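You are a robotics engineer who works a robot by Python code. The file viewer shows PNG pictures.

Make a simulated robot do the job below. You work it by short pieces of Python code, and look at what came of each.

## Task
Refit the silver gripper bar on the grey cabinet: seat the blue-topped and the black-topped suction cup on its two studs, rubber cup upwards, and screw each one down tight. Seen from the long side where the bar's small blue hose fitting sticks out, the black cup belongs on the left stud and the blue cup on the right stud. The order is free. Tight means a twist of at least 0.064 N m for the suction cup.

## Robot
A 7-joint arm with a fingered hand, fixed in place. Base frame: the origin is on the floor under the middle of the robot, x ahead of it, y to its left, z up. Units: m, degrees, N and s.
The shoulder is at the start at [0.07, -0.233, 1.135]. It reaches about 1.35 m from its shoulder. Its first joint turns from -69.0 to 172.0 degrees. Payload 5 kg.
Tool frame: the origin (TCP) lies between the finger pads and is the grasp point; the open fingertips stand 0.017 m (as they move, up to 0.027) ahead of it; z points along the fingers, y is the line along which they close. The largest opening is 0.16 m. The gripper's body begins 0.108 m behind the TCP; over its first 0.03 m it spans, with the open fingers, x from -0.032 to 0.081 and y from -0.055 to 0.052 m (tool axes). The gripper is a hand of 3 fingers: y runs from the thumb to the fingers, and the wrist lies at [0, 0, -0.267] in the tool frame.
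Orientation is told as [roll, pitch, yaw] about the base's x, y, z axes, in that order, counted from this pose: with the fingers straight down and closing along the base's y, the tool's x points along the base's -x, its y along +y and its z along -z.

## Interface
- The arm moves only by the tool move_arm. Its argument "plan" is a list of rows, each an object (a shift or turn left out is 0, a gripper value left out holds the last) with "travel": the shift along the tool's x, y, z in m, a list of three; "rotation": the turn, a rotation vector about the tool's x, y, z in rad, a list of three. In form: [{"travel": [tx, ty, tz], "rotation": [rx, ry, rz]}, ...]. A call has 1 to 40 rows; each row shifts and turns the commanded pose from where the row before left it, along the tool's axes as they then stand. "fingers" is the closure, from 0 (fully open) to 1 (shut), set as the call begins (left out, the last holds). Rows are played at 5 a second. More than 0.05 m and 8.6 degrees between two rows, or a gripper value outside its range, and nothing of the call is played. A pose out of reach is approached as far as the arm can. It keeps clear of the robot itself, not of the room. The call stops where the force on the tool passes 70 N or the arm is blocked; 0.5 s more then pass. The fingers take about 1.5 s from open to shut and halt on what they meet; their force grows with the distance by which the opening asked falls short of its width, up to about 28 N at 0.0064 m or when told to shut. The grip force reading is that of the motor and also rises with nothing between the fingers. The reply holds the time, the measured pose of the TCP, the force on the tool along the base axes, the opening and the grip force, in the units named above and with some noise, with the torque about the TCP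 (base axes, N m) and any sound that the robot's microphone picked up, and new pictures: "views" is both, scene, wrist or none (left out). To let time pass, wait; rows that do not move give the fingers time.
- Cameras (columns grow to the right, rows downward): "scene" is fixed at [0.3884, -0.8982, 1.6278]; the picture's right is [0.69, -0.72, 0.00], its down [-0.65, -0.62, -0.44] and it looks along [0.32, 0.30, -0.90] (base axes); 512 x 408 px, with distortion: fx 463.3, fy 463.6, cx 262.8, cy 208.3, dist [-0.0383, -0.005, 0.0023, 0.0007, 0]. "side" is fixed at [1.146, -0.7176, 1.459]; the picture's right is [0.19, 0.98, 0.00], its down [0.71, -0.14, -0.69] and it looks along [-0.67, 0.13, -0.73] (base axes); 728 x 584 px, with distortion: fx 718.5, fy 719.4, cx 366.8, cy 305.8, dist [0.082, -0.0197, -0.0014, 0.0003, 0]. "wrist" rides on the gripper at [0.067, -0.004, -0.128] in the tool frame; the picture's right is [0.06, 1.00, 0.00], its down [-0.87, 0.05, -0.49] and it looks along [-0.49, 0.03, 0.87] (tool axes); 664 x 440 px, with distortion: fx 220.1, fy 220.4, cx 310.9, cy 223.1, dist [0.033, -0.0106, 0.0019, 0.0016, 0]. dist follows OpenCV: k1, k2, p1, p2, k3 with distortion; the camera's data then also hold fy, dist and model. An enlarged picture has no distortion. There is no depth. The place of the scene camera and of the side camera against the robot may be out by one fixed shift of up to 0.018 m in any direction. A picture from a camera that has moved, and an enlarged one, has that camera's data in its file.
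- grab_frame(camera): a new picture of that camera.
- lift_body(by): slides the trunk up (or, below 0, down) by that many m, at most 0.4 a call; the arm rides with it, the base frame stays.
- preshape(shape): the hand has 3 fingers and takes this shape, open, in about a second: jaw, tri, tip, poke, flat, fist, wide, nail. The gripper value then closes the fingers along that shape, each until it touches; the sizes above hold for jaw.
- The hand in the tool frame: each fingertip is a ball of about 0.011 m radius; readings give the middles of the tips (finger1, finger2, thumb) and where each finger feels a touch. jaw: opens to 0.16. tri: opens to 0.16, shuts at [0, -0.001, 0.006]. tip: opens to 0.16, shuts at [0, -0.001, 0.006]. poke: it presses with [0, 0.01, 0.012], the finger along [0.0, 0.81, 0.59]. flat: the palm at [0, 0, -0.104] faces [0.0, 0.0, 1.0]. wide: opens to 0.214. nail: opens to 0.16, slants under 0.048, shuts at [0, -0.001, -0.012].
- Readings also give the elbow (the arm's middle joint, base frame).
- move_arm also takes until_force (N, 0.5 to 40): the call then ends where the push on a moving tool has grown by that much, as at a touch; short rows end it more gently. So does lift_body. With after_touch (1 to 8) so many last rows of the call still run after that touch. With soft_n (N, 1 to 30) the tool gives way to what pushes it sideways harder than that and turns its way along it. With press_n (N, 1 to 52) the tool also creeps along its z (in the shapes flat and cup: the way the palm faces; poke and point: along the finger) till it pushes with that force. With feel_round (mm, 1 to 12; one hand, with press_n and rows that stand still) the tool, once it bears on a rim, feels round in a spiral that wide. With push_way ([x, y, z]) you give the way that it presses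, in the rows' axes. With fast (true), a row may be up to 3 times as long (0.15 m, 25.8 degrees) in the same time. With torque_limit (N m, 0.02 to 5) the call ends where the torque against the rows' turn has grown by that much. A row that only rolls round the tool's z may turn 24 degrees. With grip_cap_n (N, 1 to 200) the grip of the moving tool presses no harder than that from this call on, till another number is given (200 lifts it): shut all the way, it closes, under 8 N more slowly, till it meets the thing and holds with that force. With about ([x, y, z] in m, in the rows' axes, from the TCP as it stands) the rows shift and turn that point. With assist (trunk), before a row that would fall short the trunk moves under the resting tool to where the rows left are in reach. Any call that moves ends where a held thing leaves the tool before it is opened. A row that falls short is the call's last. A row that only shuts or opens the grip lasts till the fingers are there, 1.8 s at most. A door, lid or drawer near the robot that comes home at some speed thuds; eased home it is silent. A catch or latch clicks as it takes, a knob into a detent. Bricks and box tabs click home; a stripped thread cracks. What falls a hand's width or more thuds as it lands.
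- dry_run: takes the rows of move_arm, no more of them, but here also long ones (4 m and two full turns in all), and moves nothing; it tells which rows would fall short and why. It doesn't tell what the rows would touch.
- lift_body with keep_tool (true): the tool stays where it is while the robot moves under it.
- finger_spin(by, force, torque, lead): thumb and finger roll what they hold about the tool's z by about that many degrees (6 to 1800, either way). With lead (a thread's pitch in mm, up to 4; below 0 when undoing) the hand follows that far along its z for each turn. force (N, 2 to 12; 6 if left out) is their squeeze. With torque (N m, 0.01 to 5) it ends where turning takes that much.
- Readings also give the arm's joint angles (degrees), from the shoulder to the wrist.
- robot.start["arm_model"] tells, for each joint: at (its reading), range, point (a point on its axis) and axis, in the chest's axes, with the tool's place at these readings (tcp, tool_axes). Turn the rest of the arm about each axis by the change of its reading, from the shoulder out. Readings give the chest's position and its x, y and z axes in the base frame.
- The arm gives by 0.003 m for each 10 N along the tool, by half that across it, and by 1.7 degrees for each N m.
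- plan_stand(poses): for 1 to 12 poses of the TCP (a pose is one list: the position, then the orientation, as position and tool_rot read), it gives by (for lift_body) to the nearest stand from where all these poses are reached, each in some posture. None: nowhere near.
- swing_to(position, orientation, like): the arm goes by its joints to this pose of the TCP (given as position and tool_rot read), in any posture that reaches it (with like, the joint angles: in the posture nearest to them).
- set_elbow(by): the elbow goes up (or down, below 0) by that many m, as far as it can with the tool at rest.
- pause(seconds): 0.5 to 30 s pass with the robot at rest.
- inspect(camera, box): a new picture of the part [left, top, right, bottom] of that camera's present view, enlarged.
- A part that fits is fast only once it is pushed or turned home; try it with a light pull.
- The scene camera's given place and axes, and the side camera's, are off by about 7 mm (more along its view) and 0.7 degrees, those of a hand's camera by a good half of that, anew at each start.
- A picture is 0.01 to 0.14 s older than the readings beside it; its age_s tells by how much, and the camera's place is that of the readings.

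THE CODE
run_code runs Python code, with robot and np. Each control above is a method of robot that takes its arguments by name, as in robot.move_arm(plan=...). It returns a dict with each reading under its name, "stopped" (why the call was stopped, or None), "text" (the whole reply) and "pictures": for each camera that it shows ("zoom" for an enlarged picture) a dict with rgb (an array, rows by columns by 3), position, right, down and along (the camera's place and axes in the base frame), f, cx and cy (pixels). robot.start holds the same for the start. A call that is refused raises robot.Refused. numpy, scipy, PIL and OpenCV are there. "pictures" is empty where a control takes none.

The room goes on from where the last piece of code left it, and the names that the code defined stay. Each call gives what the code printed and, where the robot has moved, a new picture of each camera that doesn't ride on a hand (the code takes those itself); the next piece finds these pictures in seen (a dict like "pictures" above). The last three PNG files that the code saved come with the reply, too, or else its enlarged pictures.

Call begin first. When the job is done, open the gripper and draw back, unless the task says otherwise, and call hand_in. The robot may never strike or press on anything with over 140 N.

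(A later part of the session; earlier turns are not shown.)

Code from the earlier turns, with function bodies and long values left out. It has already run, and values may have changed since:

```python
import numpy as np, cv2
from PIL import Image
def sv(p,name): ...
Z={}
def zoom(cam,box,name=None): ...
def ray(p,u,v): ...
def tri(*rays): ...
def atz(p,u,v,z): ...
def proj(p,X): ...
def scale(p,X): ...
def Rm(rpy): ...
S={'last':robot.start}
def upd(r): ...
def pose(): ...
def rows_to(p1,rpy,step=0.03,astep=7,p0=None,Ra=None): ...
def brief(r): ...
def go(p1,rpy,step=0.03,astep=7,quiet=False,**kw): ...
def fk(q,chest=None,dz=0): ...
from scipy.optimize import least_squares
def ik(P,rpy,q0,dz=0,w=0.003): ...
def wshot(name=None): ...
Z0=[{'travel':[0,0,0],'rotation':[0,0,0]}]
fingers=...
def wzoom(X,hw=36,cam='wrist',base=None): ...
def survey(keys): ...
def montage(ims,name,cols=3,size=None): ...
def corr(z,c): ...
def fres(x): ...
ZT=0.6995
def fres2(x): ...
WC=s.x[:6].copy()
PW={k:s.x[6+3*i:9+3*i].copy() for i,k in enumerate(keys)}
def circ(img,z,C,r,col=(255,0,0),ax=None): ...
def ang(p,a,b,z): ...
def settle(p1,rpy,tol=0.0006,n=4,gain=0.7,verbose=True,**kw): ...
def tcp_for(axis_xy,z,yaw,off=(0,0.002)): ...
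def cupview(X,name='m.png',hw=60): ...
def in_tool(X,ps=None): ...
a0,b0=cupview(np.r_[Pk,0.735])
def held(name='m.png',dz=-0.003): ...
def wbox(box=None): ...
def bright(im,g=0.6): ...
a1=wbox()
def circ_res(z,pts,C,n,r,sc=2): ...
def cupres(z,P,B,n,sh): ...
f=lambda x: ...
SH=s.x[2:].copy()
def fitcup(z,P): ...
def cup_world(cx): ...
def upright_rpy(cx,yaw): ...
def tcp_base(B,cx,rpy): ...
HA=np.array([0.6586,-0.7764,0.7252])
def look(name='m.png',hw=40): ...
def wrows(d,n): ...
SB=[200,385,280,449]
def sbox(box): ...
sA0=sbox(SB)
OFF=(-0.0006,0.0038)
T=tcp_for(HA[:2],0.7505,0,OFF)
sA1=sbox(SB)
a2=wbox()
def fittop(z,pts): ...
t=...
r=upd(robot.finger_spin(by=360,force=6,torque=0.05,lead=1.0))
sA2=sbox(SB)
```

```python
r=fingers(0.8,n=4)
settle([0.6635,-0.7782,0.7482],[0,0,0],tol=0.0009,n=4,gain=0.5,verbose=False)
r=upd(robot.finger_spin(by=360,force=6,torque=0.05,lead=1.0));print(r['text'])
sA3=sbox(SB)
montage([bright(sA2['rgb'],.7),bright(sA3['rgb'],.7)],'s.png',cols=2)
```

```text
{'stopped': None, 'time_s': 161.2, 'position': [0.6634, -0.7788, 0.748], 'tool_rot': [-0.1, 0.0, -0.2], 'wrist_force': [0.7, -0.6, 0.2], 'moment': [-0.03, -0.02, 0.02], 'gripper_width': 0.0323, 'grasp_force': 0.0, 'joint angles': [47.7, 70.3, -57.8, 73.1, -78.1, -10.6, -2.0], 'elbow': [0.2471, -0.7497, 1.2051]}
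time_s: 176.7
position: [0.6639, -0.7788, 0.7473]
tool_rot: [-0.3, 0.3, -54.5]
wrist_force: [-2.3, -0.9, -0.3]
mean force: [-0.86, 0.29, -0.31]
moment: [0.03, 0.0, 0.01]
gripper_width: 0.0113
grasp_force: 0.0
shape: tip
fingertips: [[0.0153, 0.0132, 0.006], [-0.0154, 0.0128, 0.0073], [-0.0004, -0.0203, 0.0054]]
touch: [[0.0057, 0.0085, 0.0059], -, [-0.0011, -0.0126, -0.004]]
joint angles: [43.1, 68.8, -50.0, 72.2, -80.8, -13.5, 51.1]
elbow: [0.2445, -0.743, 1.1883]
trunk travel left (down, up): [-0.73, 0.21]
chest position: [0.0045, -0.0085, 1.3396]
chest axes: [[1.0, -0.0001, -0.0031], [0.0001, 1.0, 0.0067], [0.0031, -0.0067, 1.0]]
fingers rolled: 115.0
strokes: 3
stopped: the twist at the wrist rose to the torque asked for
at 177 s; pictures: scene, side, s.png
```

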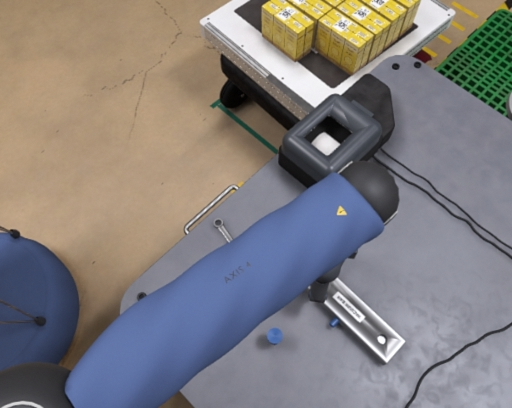

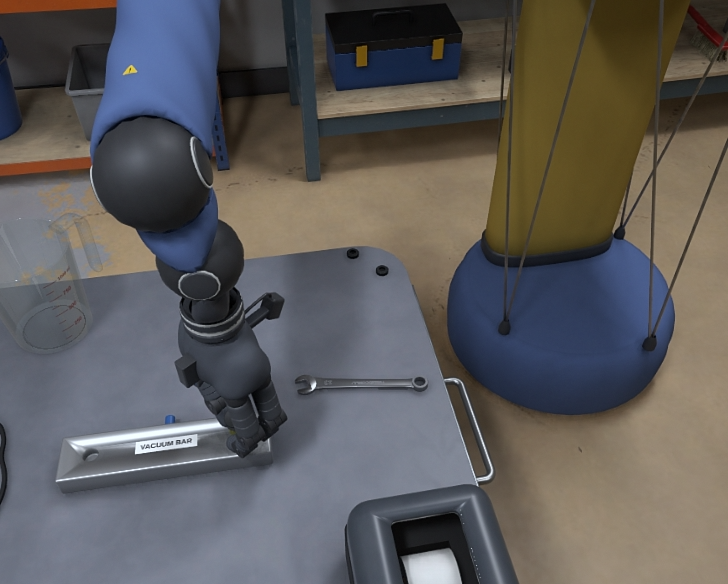

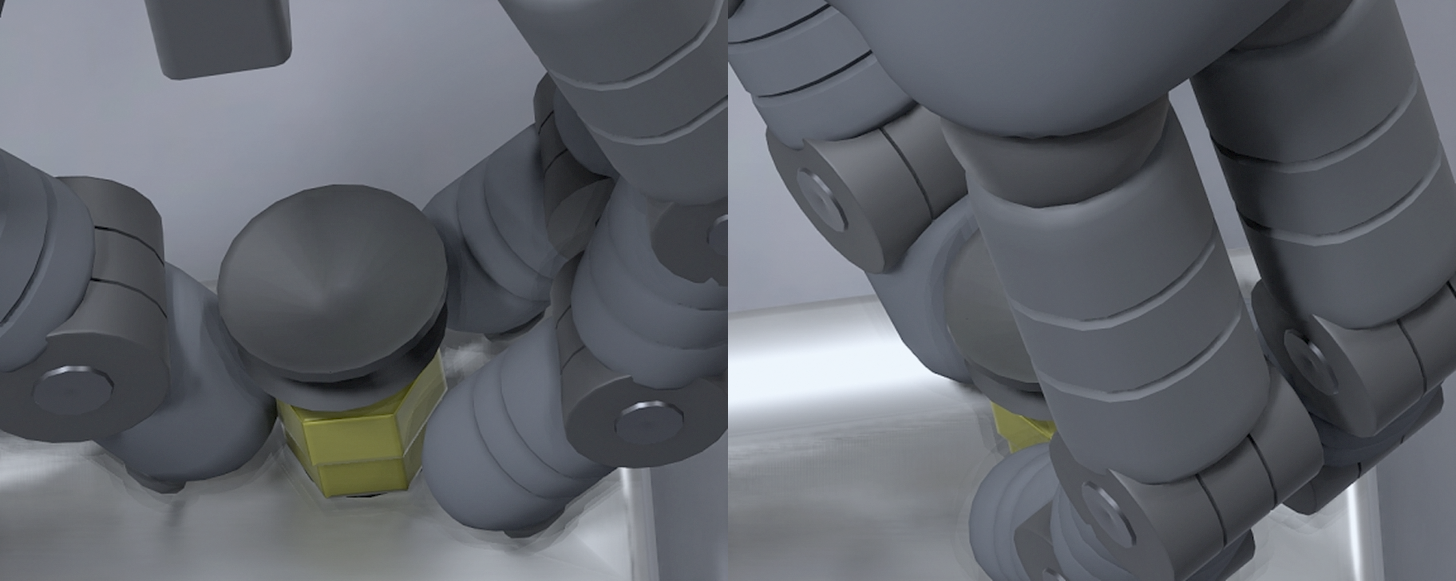

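```python
r=fingers(0.78,n=5);print(r['gripper_width'],r.get('touch'))
go([0.6639,-0.7788,0.7485],[0,0,0],astep=6)
r=upd(robot.set_elbow(by=0.08));brief(r)
sA4=sbox(SB)
montage([bright(sA2['rgb'],.7),bright(sA4['rgb'],.7)],'s.png',cols=2)
a2=wbox();Image.fromarray(cv2.resize(bright(a2['rgb']),None,fx=2,fy=2,interpolation=cv2.INTER_CUBIC)).save('a1.png')
```

```text
0.0355 [None, [-0.0113, 0.0276, 0.0187], None]
{'stopped': None, 'time_s': 180.7, 'position': [0.6641, -0.7785, 0.7477], 'tool_rot': [0.1, -0.1, -0.1], 'wrist_force': [-0.5, -0.4, -0.2], 'moment': [0.01, -0.01, 0.0], 'gripper_width': 0.0365, 'grasp_force': 0.0, 'joint angles': [48.7, 70.6, -59.1, 73.4, -77.6, -10.0, -1.8], 'elbow': [0.2449, -0.7518, 1.2103]}
{'stopped': None, 'time_s': 183.1, 'position': [0.6637, -0.778, 0.7476], 'tool_rot': [0.0, -0.1, -0.4], 'wrist_force': [-0.4, 0.1, 0.6], 'moment': [-0.01, -0.01, -0.01], 'gripper_width': 0.0365, 'grasp_force': 0.0, 'joint angles': [79.0, 72.2, -104.0, 76.3, -65.1, 2.0, 5.3], 'elbow': [0.2723, -0.7568, 1.2907]}
at 183 s; pictures: scene, side, s.png, a1.png
```

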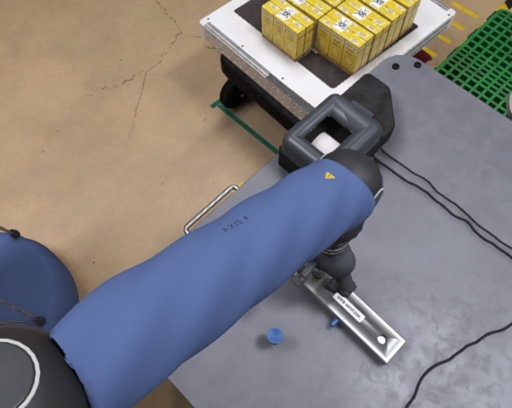

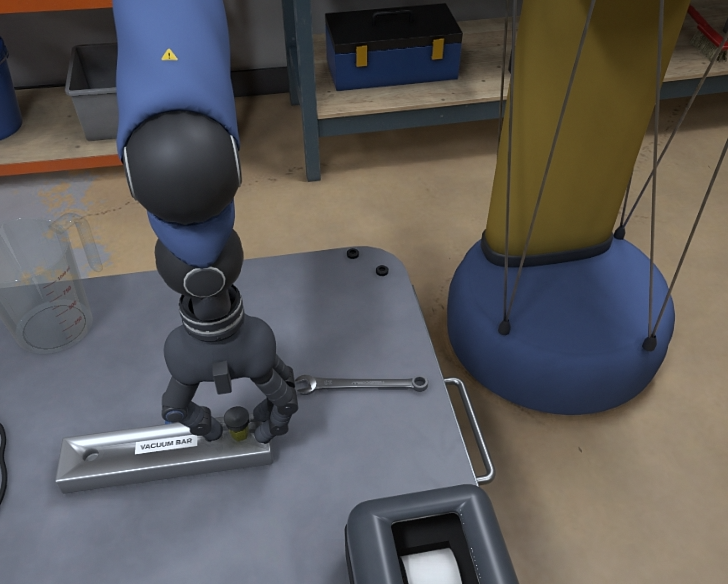

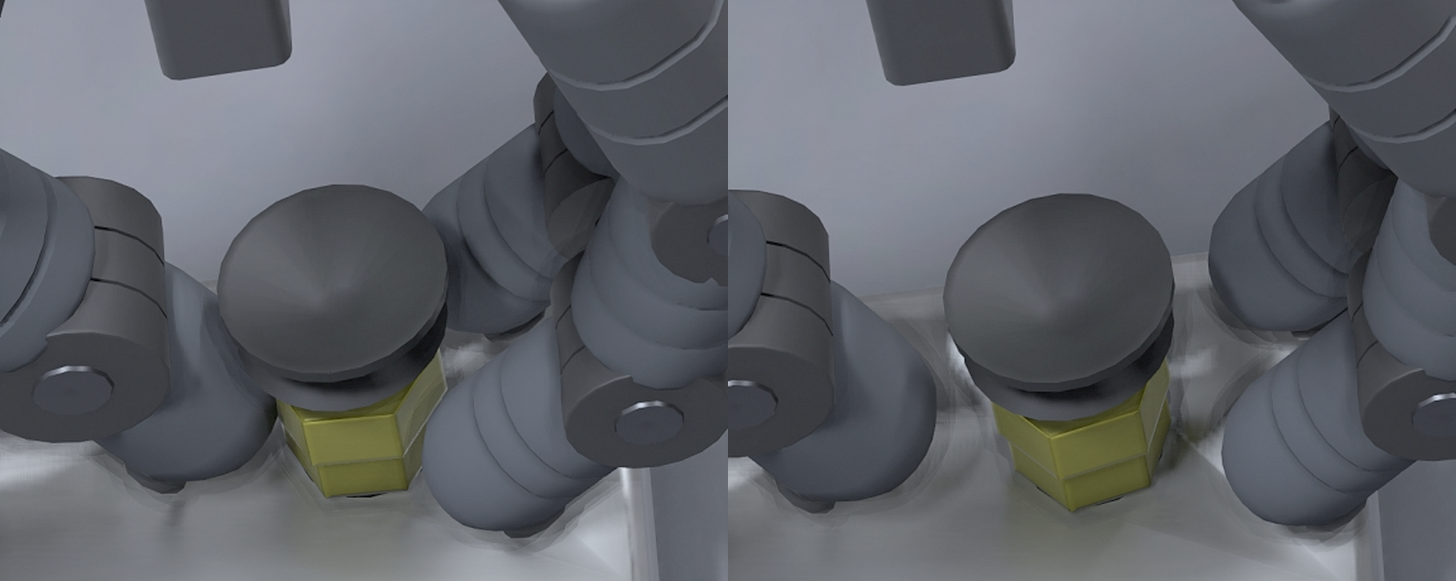

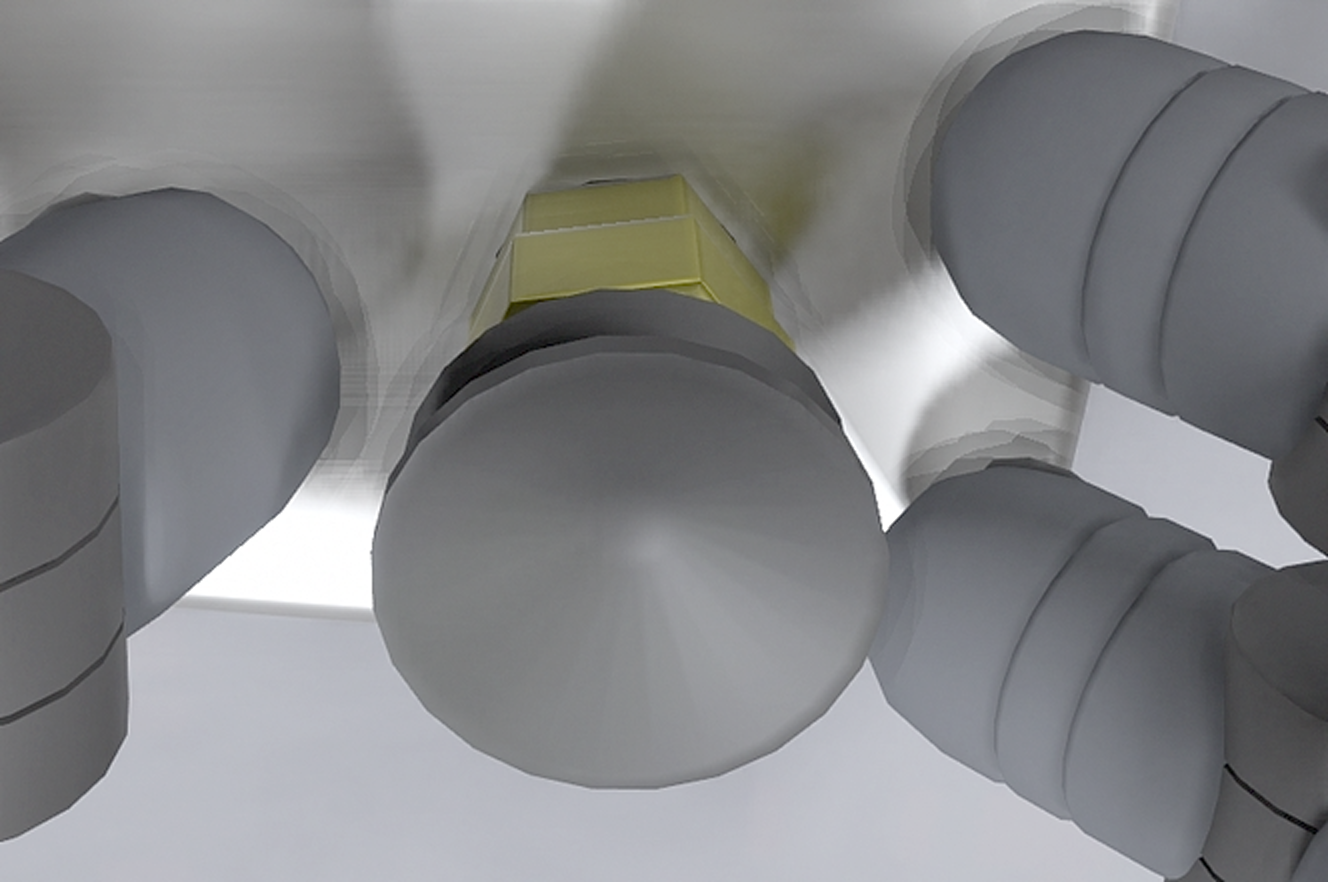

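```python
t=fittop(a2,[(640,352),(520,373),(420,450),(372,555),(395,665),(465,742),(590,788),(655,788),(770,755),(865,660),(889,540),(865,470),(790,395)])
print(ang(sA4,(330,437),(412,411),.76),ang(sA4,(345,511),(421,486),.745))
def meanFT(n=12):
    F=[];M=[]
    for i in range(n):
        r=upd(robot.pause(seconds=0.5));F.append(r['mean force']);M.append(r['moment'])
    return np.mean(F,0),np.mean(M,0),np.std(M,0)
F0,M0,sd=meanFT(30);print(F0,M0,sd)
```

```text
top [ 0.6647 -0.779   0.7653] in tool [-0.001  -0.001  -0.0177] 0.00014940559352417775
(np.float64(100.61040112487579), np.float64(0.010595109240266142)) (np.float64(101.16902671373524), np.float64(0.009969573684868322))
[-0.0107 -0.018  -0.0073] [-0.0017  0.0023 -0.0027] [0.0157 0.0193 0.0177]
at 198 s; pictures: scene, side
```

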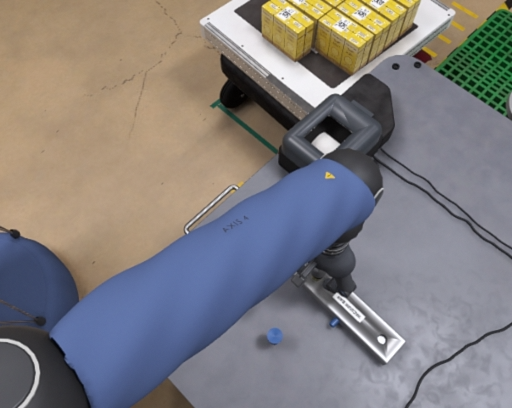

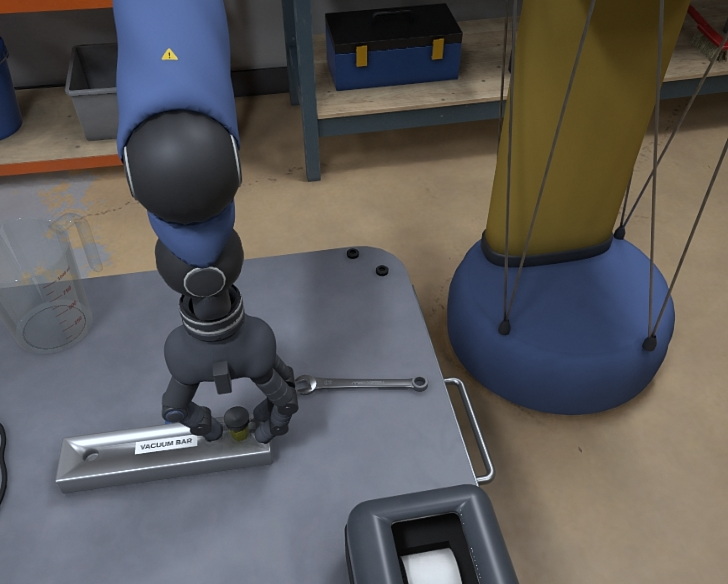

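```python
zc=corr(a2,WC);print({k:a2[k] for k in ['f','cx','cy','position']},a1['f'],a0['f'],a2['pose'][0],(t-zc['position'])@zc['along'])
go(tcp_for(t[:2],0.7505,-19,(-0.0006,0.0038)),[0,0,-19],astep=6)
settle(tcp_for(t[:2],0.7500,-19,(-0.0006,0.0038)),[0,0,-19],tol=0.0007,n=6,gain=0.5)
a3=wbox();print(a3['f'])
img=bright(a3['rgb']);zc=corr(a3,WC)
circ(img,zc,t,SH[1]);circ(img,zc,[t[0],t[1],0.7265],0.0095,(0,255,0))
Image.fromarray(cv2.resize(img,None,fx=2,fy=2,interpolation=cv2.INTER_CUBIC)).save('a1.png')
sv(sbox([215,415,265,455]),'s.png')
```

```text
{'f': 1127.4, 'cx': 286.2, 'cy': 231.0, 'position': array([ 0.5969, -0.7825,  0.8774])} 1127.4 1221.5 [ 0.6637 -0.778   0.7476] 0.12461342842486751
{'stopped': None, 'time_s': 199.6, 'position': [0.6633, -0.7826, 0.751], 'tool_rot': [0.2, 0.1, -19.0], 'wrist_force': [0.4, -1.1, -0.3], 'moment': [0.05, 0.03, 0.02], 'gripper_width': 0.0365, 'grasp_force': 0.1, 'joint angles': [77.1, 72.4, -101.0, 75.5, -66.3, 1.7, 22.8], 'elbow': [0.2671, -0.7581, 1.2883]}
  err mm [-0.4  0.2 -1. ] [ 0.2 -0.1 -0. ]
  err mm [-0.  -0.1 -1. ] [-0.3 -0.   0. ]
  err mm [-1.   0.8  0.5] [0.1 0.2 0.2]
  err mm [-0.  -0.1 -0.8] [0.1 0.3 0.2]
  err mm [-0.2 -1.1 -0.2] [-0.3 -0.1 -0.1]
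  err mm [-0.4 -0.8 -0.2] [-0.3 -0.2  0.1]
{'stopped': None, 'time_s': 203.7, 'position': [0.6627, -0.7833, 0.7515], 'tool_rot': [0.1, -0.1, -18.9], 'wrist_force': [-0.6, -1.3, -0.3], 'moment': [-0.01, 0.01, -0.01], 'gripper_width': 0.0365, 'grasp_force': 0.2, 'joint angles': [76.9, 72.5, -100.8, 75.8, -66.1, 1.5, 22.9], 'elbow': [0.2643, -0.7624, 1.2879]}
1127.4
at 204 s; pictures: scene, side, a1.png, s.png
```

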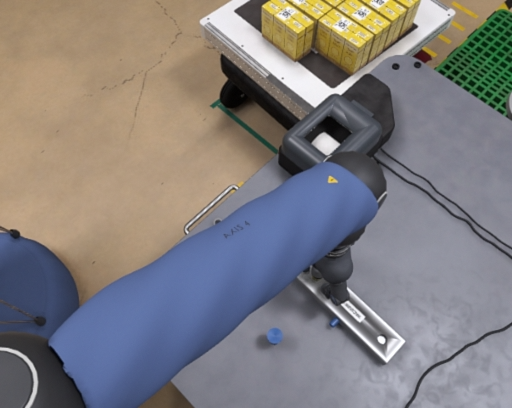

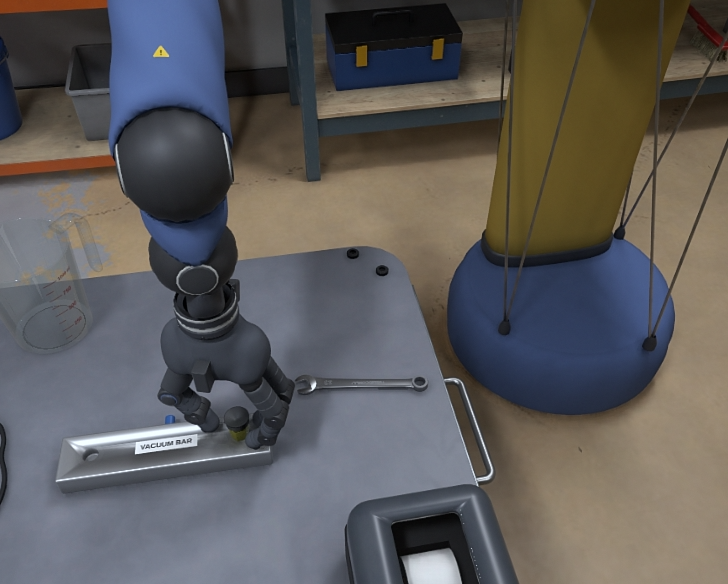

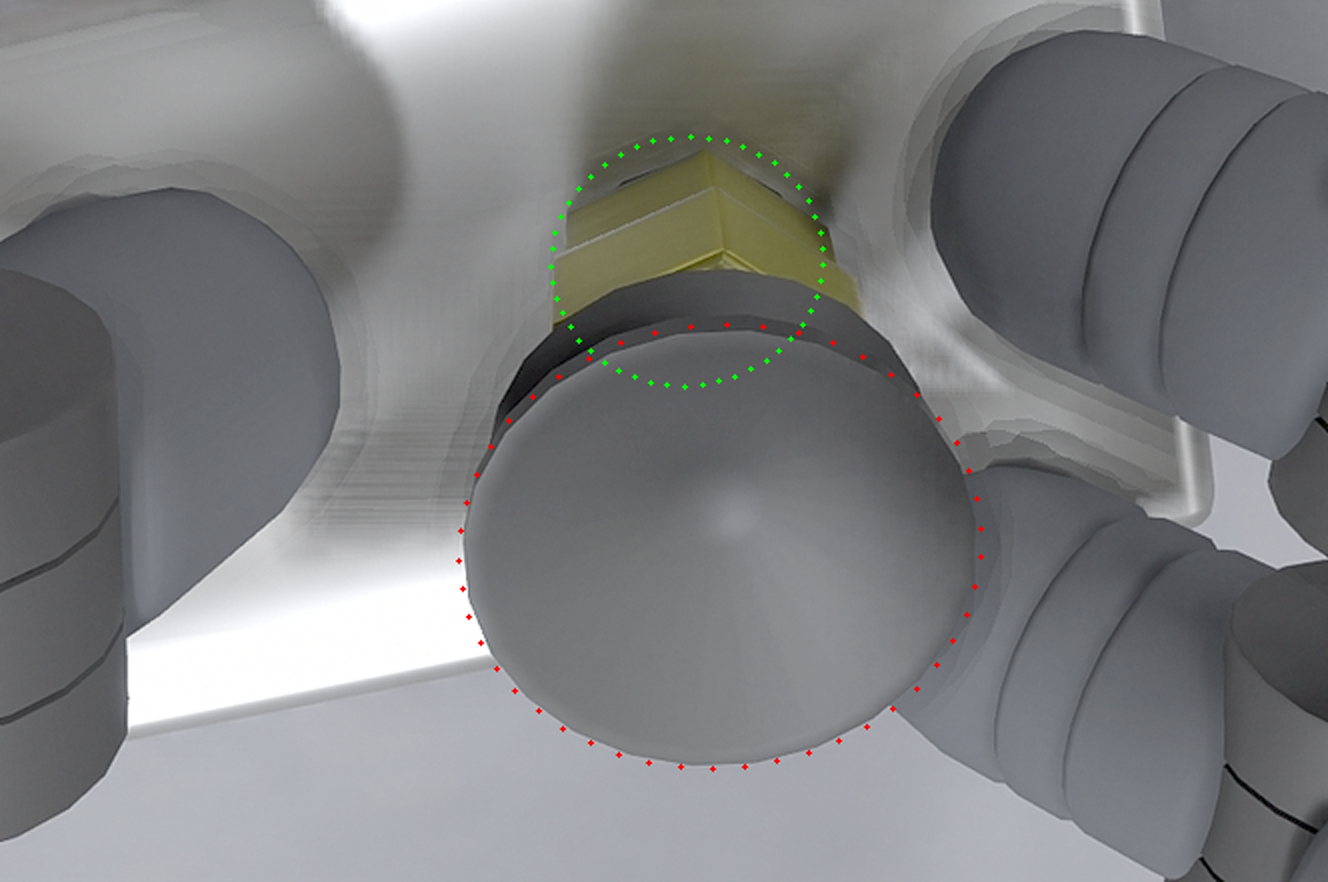

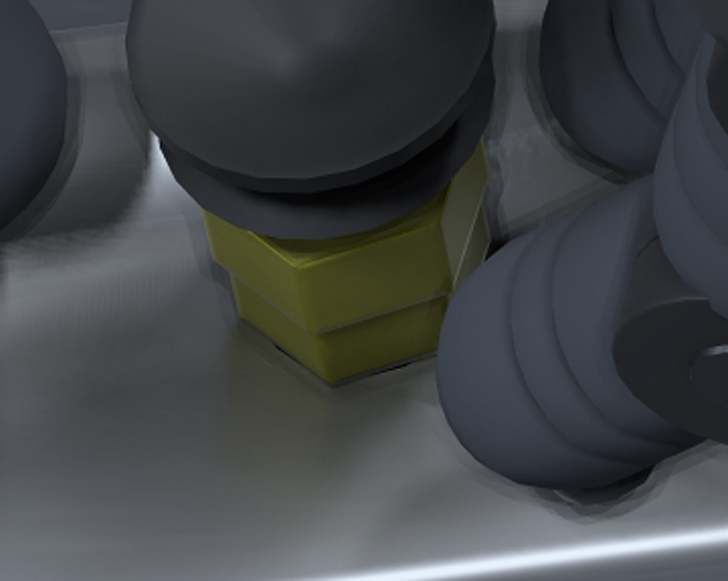

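```python
r=upd(robot.move_arm(plan=wrows([0,0,-0.002],2)+Z0*2));brief(r)
r=fingers(1.0,n=10,grip_cap_n=6);r=fingers(1.0,n=4,grip_cap_n=14);print(r['position'],r['gripper_width'],r['grasp_force'],r['fingertips'],r.get('touch'))
AX=np.array([-0.0006,0.0038,0])
def twist(n=14):
    F,M,sd=meanFT(n);p,R=pose();rr=R@AX
    tz=M[2]-np.cross(rr,F)[2]
    r=S['last'];print('yaw',r['tool_rot'][2],'z',r['position'][2],'F',F.round(2),'M',M.round(3),'twist %.3f'%tz,'tips',[t[:2] for t in r['fingertips']],'touch z',[None if t is None else t[2] for t in (r.get('touch') or [])])
    return tz
def turn(deg):
    r=upd(robot.move_arm(plan=[{'travel':[0,0,0],'rotation':[0,0,np.radians(deg/2)]}]*2+Z0,about=AX.tolist()))
    if r['stopped'] or 'sound' in r['text']: print(r['text'])
    return r
twist()
sB0=sbox([40,380,300,588-4])
for i in range(5):
    turn(2);tz=twist()
    if tz>0.075: break
a3=wbox();sv(a3,'a1.png')
```

```text
{'stopped': None, 'time_s': 204.6, 'position': [0.6612, -0.7843, 0.7491], 'tool_rot': [0.1, -0.1, -18.9], 'wrist_force': [0.0, 0.0, -0.4], 'moment': [-0.01, 0.02, -0.01], 'gripper_width': 0.0365, 'grasp_force': 0.0, 'joint angles': [76.7, 72.6, -100.8, 75.7, -65.9, 1.5, 22.8], 'elbow': [0.2643, -0.7624, 1.2879]}
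[0.6616, -0.7834, 0.7471] 0.0115 13.9 [[0.0147, 0.0177, 0.0058], [-0.015, 0.0184, 0.0061], [-0.0001, -0.0137, 0.0041]] [[0.0101, 0.012, 0.006], [-0.0099, 0.0109, 0.0065], [-0.0002, -0.0053, 0.0022]]
yaw -18.9 z 0.7472 F [-0.77  0.73  0.05] M [ 0.034 -0.014  0.018] twist 0.014 tips [[0.0147, 0.0177], [-0.015, 0.0184], [-0.0001, -0.0137]] touch z [0.006, 0.0059, 0.0016]
yaw -20.9 z 0.747 F [-0.94  0.63  0.07] M [ 0.028 -0.001  0.066] twist 0.062 tips [[0.0147, 0.0177], [-0.015, 0.0184], [-0.0001, -0.0137]] touch z [0.0058, 0.0048, 0.0033]
yaw -23.1 z 0.747 F [ 1.89 -1.25  0.06] M [ 0.019 -0.017  0.066] twist 0.074 tips [[0.015, 0.016], [-0.0152, 0.0181], [-0.0001, -0.0137]] touch z [0.0058, 0.0055, 0.003]
yaw -25.0 z 0.7472 F [-0.83  1.25 -0.13] M [0.032 0.016 0.072] twist 0.067 tips [[0.015, 0.016], [-0.0152, 0.0181], [-0.0001, -0.0137]] touch z [0.0056, 0.0046, 0.0034]
yaw -27.1 z 0.7474 F [ 1.48 -1.18  0.6 ] M [0.005 0.005 0.039] twist 0.047 tips [[0.0152, 0.0158], [-0.0148, 0.0176], [0.0003, -0.0137]] touch z [0.0063, 0.0061, 0.0032]
yaw -29.1 z 0.7474 F [-1.59  0.61  0.04] M [0.037 0.01  0.049] twist 0.043 tips [[0.0157, 0.0154], [-0.0149, 0.0163], [0.0003, -0.0137]] touch z [0.0055, 0.0051, 0.0031]
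at 256 s; pictures: scene, side, a1.png
```

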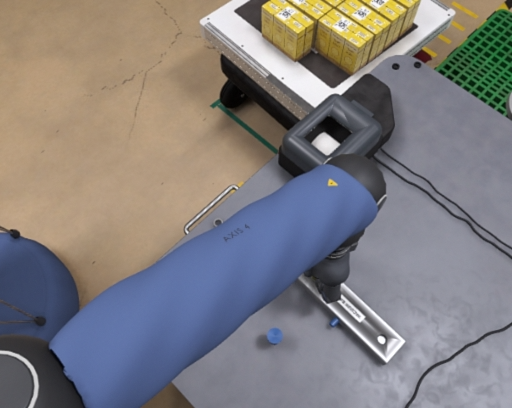

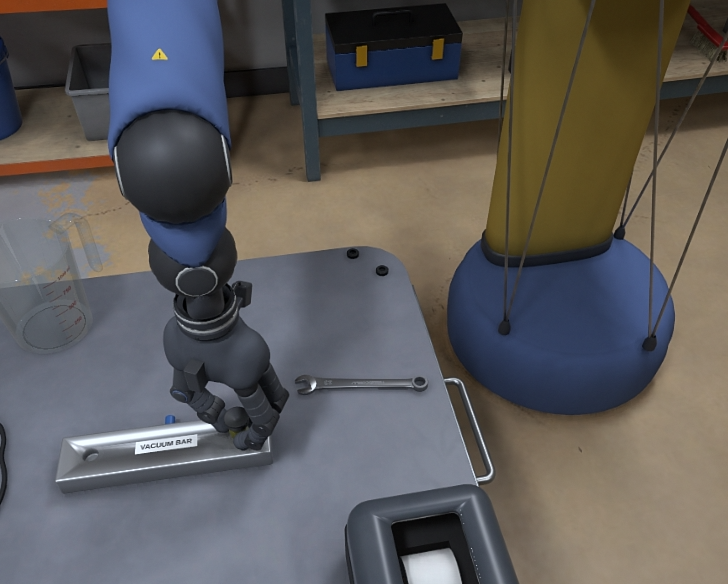

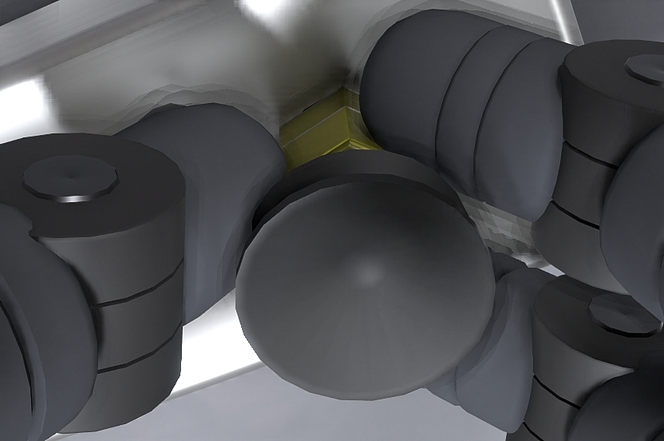

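```python
sB1=sbox([40,380,300,584])
montage([sB0['rgb'],sB1['rgb']],'s.png',cols=2)
```

```text
at 256 s; pictures: s.png
```

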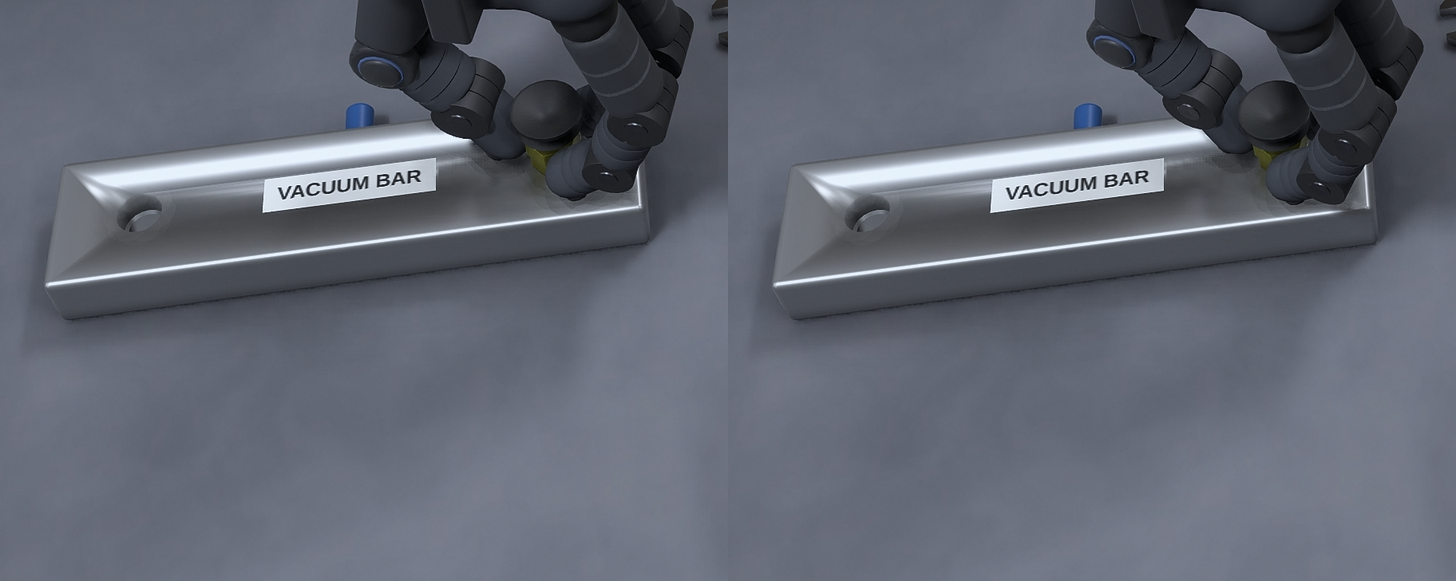

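```python
r=fingers(0.78,n=6);print(r['position'],r.get('touch'))
CA=np.array([0.6640,-0.7788])
go(tcp_for(CA,0.7495,-19,(-0.0006,0.0042)),[0,0,-19],astep=4)
r=upd(robot.pause(seconds=1));brief(r)
HB=[215,415,265,455]
h0=sbox(HB);a3=wbox()
montage([bright(a3['rgb']),bright(h0['rgb'],.7)],'s.png',cols=2)
```

```text
[0.6617, -0.7823, 0.7477] None
{'stopped': None, 'time_s': 258.7, 'position': [0.6625, -0.7832, 0.7498], 'tool_rot': [-0.1, -0.1, -18.8], 'wrist_force': [0.1, -0.3, 0.7], 'moment': [0.0, -0.04, 0.01], 'gripper_width': 0.0358, 'grasp_force': 0.1, 'joint angles': [76.2, 72.5, -99.8, 75.8, -66.5, 1.0, 22.7], 'elbow': [0.2658, -0.7579, 1.2825]}
{'stopped': None, 'time_s': 259.7, 'position': [0.6628, -0.7832, 0.7497], 'tool_rot': [-0.1, -0.1, -18.9], 'wrist_force': [-0.1, 0.4, -0.9], 'moment': [-0.01, -0.04, 0.0], 'gripper_width': 0.0358, 'grasp_force': 0.1, 'joint angles': [76.2, 72.5, -99.8, 75.8, -66.5, 0.9, 22.8], 'elbow': [0.2658, -0.7579, 1.2825]}
at 260 s; pictures: scene, side, s.png
```

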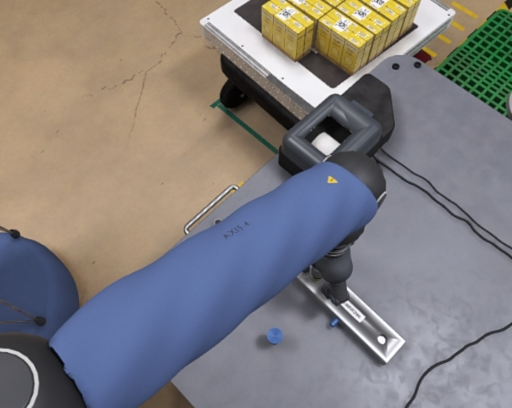

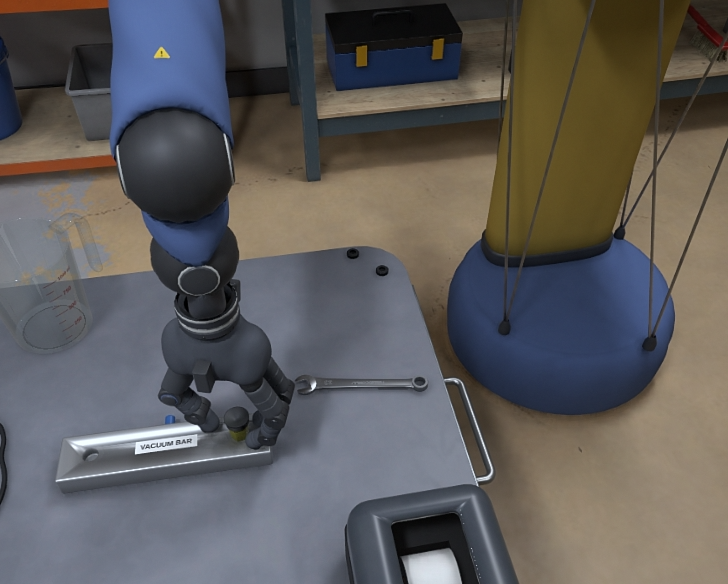

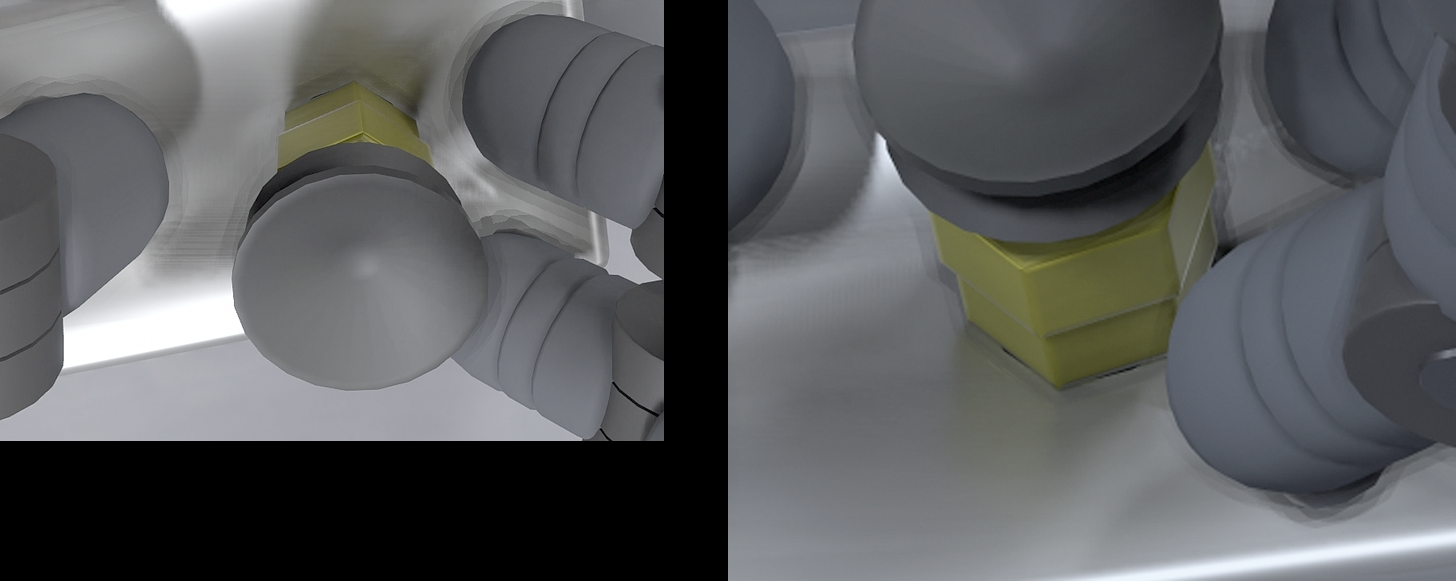

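```python
r=fingers(1.0,n=10,grip_cap_n=6);r=fingers(1.0,n=4,grip_cap_n=25);print(r['position'],r['gripper_width'],r['grasp_force'],r['fingertips'],r.get('touch'))
AX=np.array([-0.0003,0.005,0])
twist(10)
for i in range(6):
    turn(1.5);tz=twist(12)
    if tz>0.095: break
a3=wbox();sB2=sbox([40,380,300,584])
montage([bright(a3['rgb']),sB2['rgb']],'s.png',cols=2)
```

```text
[0.6629, -0.7823, 0.7478] 0.0113 25.1 [[0.0154, 0.0156, 0.006], [-0.0152, 0.016, 0.0064], [0.0005, -0.0148, 0.0045]] [[0.0095, 0.0102, 0.0061], [-0.0101, 0.0101, 0.0055], [-0.0002, -0.008, -0.001]]
yaw -18.8 z 0.7478 F [0.3  1.54 0.11] M [ 0.19  -0.068  0.034] twist 0.032 tips [[0.0154, 0.0156], [-0.0152, 0.016], [0.0005, -0.0148]] touch z [0.0061, 0.0063, -0.0004]
yaw -20.5 z 0.749 F [ 0.78 -1.34 -0.01] M [ 0.173 -0.058  0.086] twist 0.092 tips [[0.0154, 0.0156], [-0.0152, 0.016], [0.0005, -0.0148]] touch z [0.0056, 0.0063, -0.0011]
yaw -22.0 z 0.749 F [ 0.23  1.22 -0.12] M [ 0.187 -0.053  0.094] twist 0.093 tips [[0.0153, 0.0138], [-0.0152, 0.016], [0.0005, -0.0148]] touch z [0.0056, 0.0061, -0.0007]
yaw -23.5 z 0.7495 F [ 0.6   0.72 -1.42] M [ 0.195 -0.058  0.105] twist 0.106 tips [[0.0153, 0.0138], [-0.0152, 0.016], [0.0005, -0.0148]] touch z [0.0049, 0.0064, -0.0006]
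at 291 s; pictures: scene, side, s.png
```

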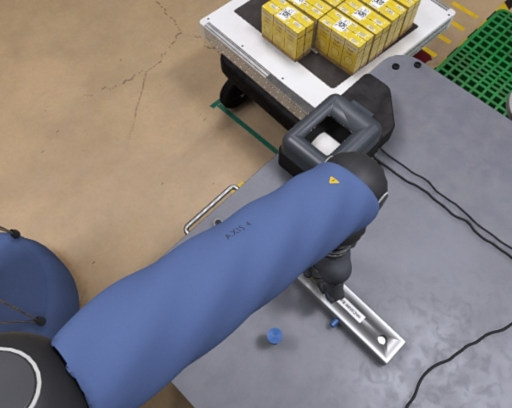

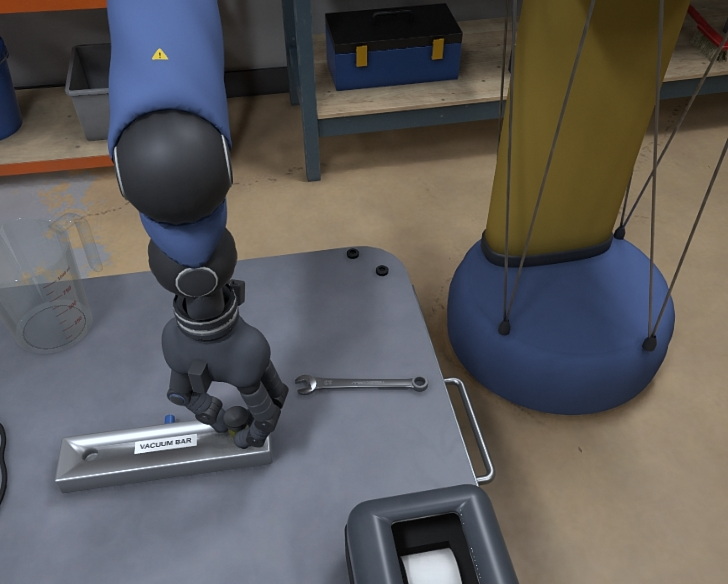

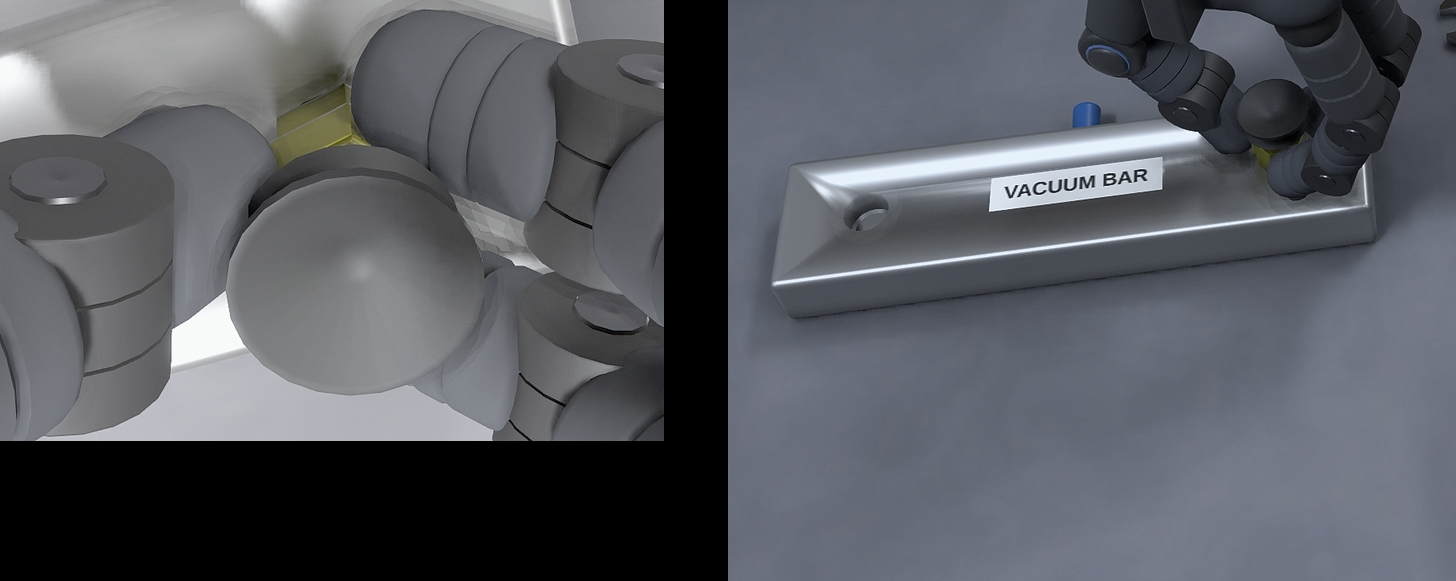

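```python
r=fingers(0.72,n=6);print(r['text'])
p,R=pose()
go(p+[0,0,0.07],[0,0,-19],step=0.01)
h1=sbox(HB)
montage([bright(h0['rgb'],.7),bright(h1['rgb'],.7)],'s.png',cols=2)
```

```text
time_s: 293.6
position: [0.6629, -0.7835, 0.7495]
tool_rot: [-0.1, 0.3, -23.6]
wrist_force: [-0.5, 0.2, -0.4]
mean force: [-0.01, 0.17, -1.41]
moment: [0.03, 0.01, -0.02]
gripper_width: 0.0451
grasp_force: 0.0
shape: tip
fingertips: [[0.0148, 0.0331, 0.0064], [-0.016, 0.0325, 0.0062], [-0.0007, -0.0332, 0.0044]]
joint angles: [76.5, 72.3, -100.1, 75.4, -66.8, 1.3, 27.4]
elbow: [0.2702, -0.7555, 1.2872]
joints allow a turn about the tool's z of: [150.0, -210.0]
trunk travel left (down, up): [-0.73, 0.21]
chest position: [0.0044, -0.0085, 1.3402]
chest axes: [[1.0, 0.0, -0.0034], [0.0, 1.0, 0.0066], [0.0034, -0.0066, 1.0]]
{'stopped': None, 'time_s': 295.6, 'position': [0.6618, -0.7818, 0.8198], 'tool_rot': [0.0, -0.4, -19.1], 'wrist_force': [-0.5, -0.3, -0.5], 'moment': [0.02, -0.01, 0.0], 'gripper_width': 0.0451, 'grasp_force': 0.0, 'joint angles': [80.8, 75.1, -97.9, 79.2, -72.6, 0.2, 23.5], 'elbow': [0.2489, -0.7659, 1.3105]}
at 296 s; pictures: scene, side, s.png
```

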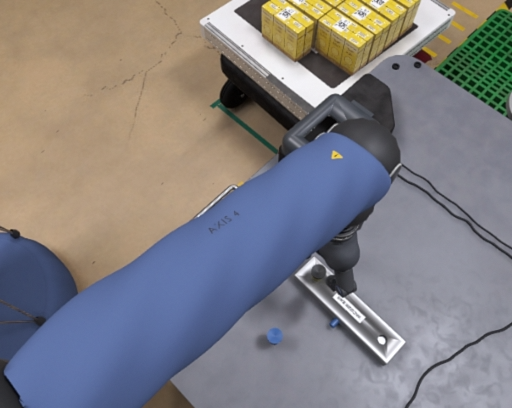

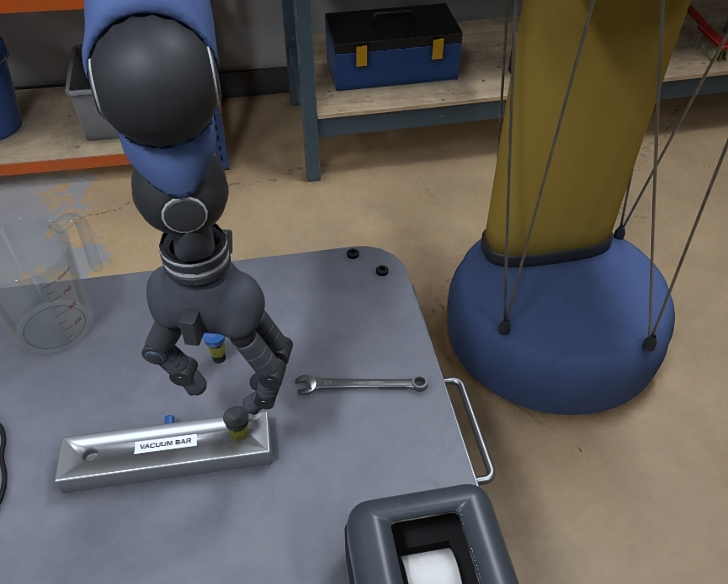

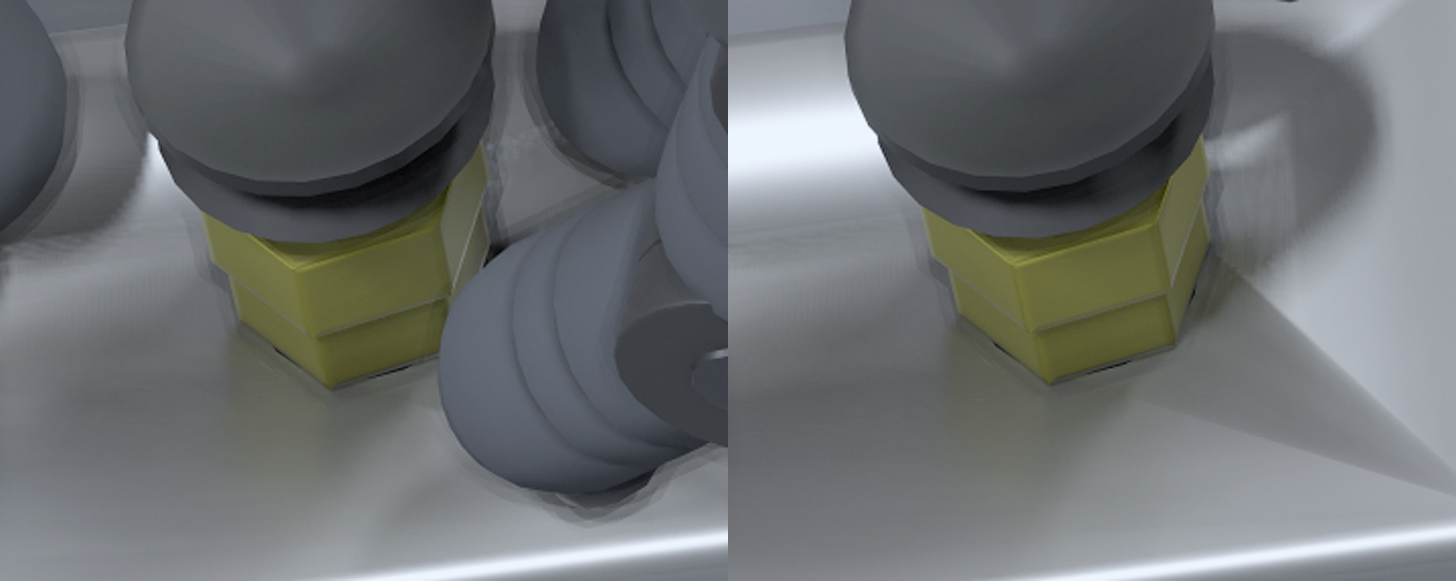

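```python
I=Z['i.png']
for z_ in [0.80,0.85,0.9]: print('handle',atz(I,200,92,z_),atz(I,235,215,z_-0.08),'rim',atz(I,160,140,z_))
yaw=-32
Pb=PW['blue'][:2].copy()
OFF=(-0.0008,0.0045)
go(tcp_for(Pb,0.82,yaw,OFF),[0,0,yaw],step=0.02,fingers=0.7)
go(tcp_for(Pb,0.78,yaw,OFF),[0,0,yaw],step=0.01,until_force=4)
upd(robot.pause(seconds=1))
a4=wbox([255,135,385,221])
img=bright(a4['rgb'],.8);zc=corr(a4,WC);circ(img,zc,np.r_[Pb,ZT+SH[0]],SH[1]);circ(img,zc,np.r_[Pb,ZT],SH[2],(0,255,0))
Image.fromarray(cv2.resize(img,None,fx=2,fy=2,interpolation=cv2.INTER_CUBIC)).save('a1.png')
```

```text
handle [ 0.2928 -0.9618  0.8   ] [ 0.3136 -0.9616  0.72  ] rim [ 0.3323 -0.9809  0.8   ]
handle [ 0.3575 -0.9433  0.85  ] [ 0.3699 -0.9451  0.77  ] rim [ 0.394  -0.9609  0.85  ]
handle [ 0.4223 -0.9247  0.9   ] [ 0.4263 -0.9286  0.82  ] rim [ 0.4558 -0.941   0.9   ]
{'stopped': None, 'time_s': 297.7, 'position': [0.5159, -0.8056, 0.8186], 'tool_rot': [-0.3, -0.1, -32.0], 'wrist_force': [0.1, -0.7, -0.1], 'moment': [0.01, -0.04, 0.01], 'gripper_width': 0.0476, 'grasp_force': 0.1, 'joint angles': [75.6, 89.4, -94.6, 93.7, -71.0, -1.9, 36.1], 'elbow': [0.1131, -0.7938, 1.3249]}
{'stopped': None, 'time_s': 299.7, 'position': [0.5182, -0.8028, 0.7806], 'tool_rot': [0.3, 0.0, -32.0], 'wrist_force': [-0.7, 0.4, 1.2], 'moment': [0.01, 0.03, -0.03], 'gripper_width': 0.0476, 'grasp_force': 0.0, 'joint angles': [72.6, 87.9, -95.9, 92.2, -66.4, -1.6, 36.0], 'elbow': [0.1235, -0.7927, 1.3187]}
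at 301 s; pictures: scene, side, a1.png
```

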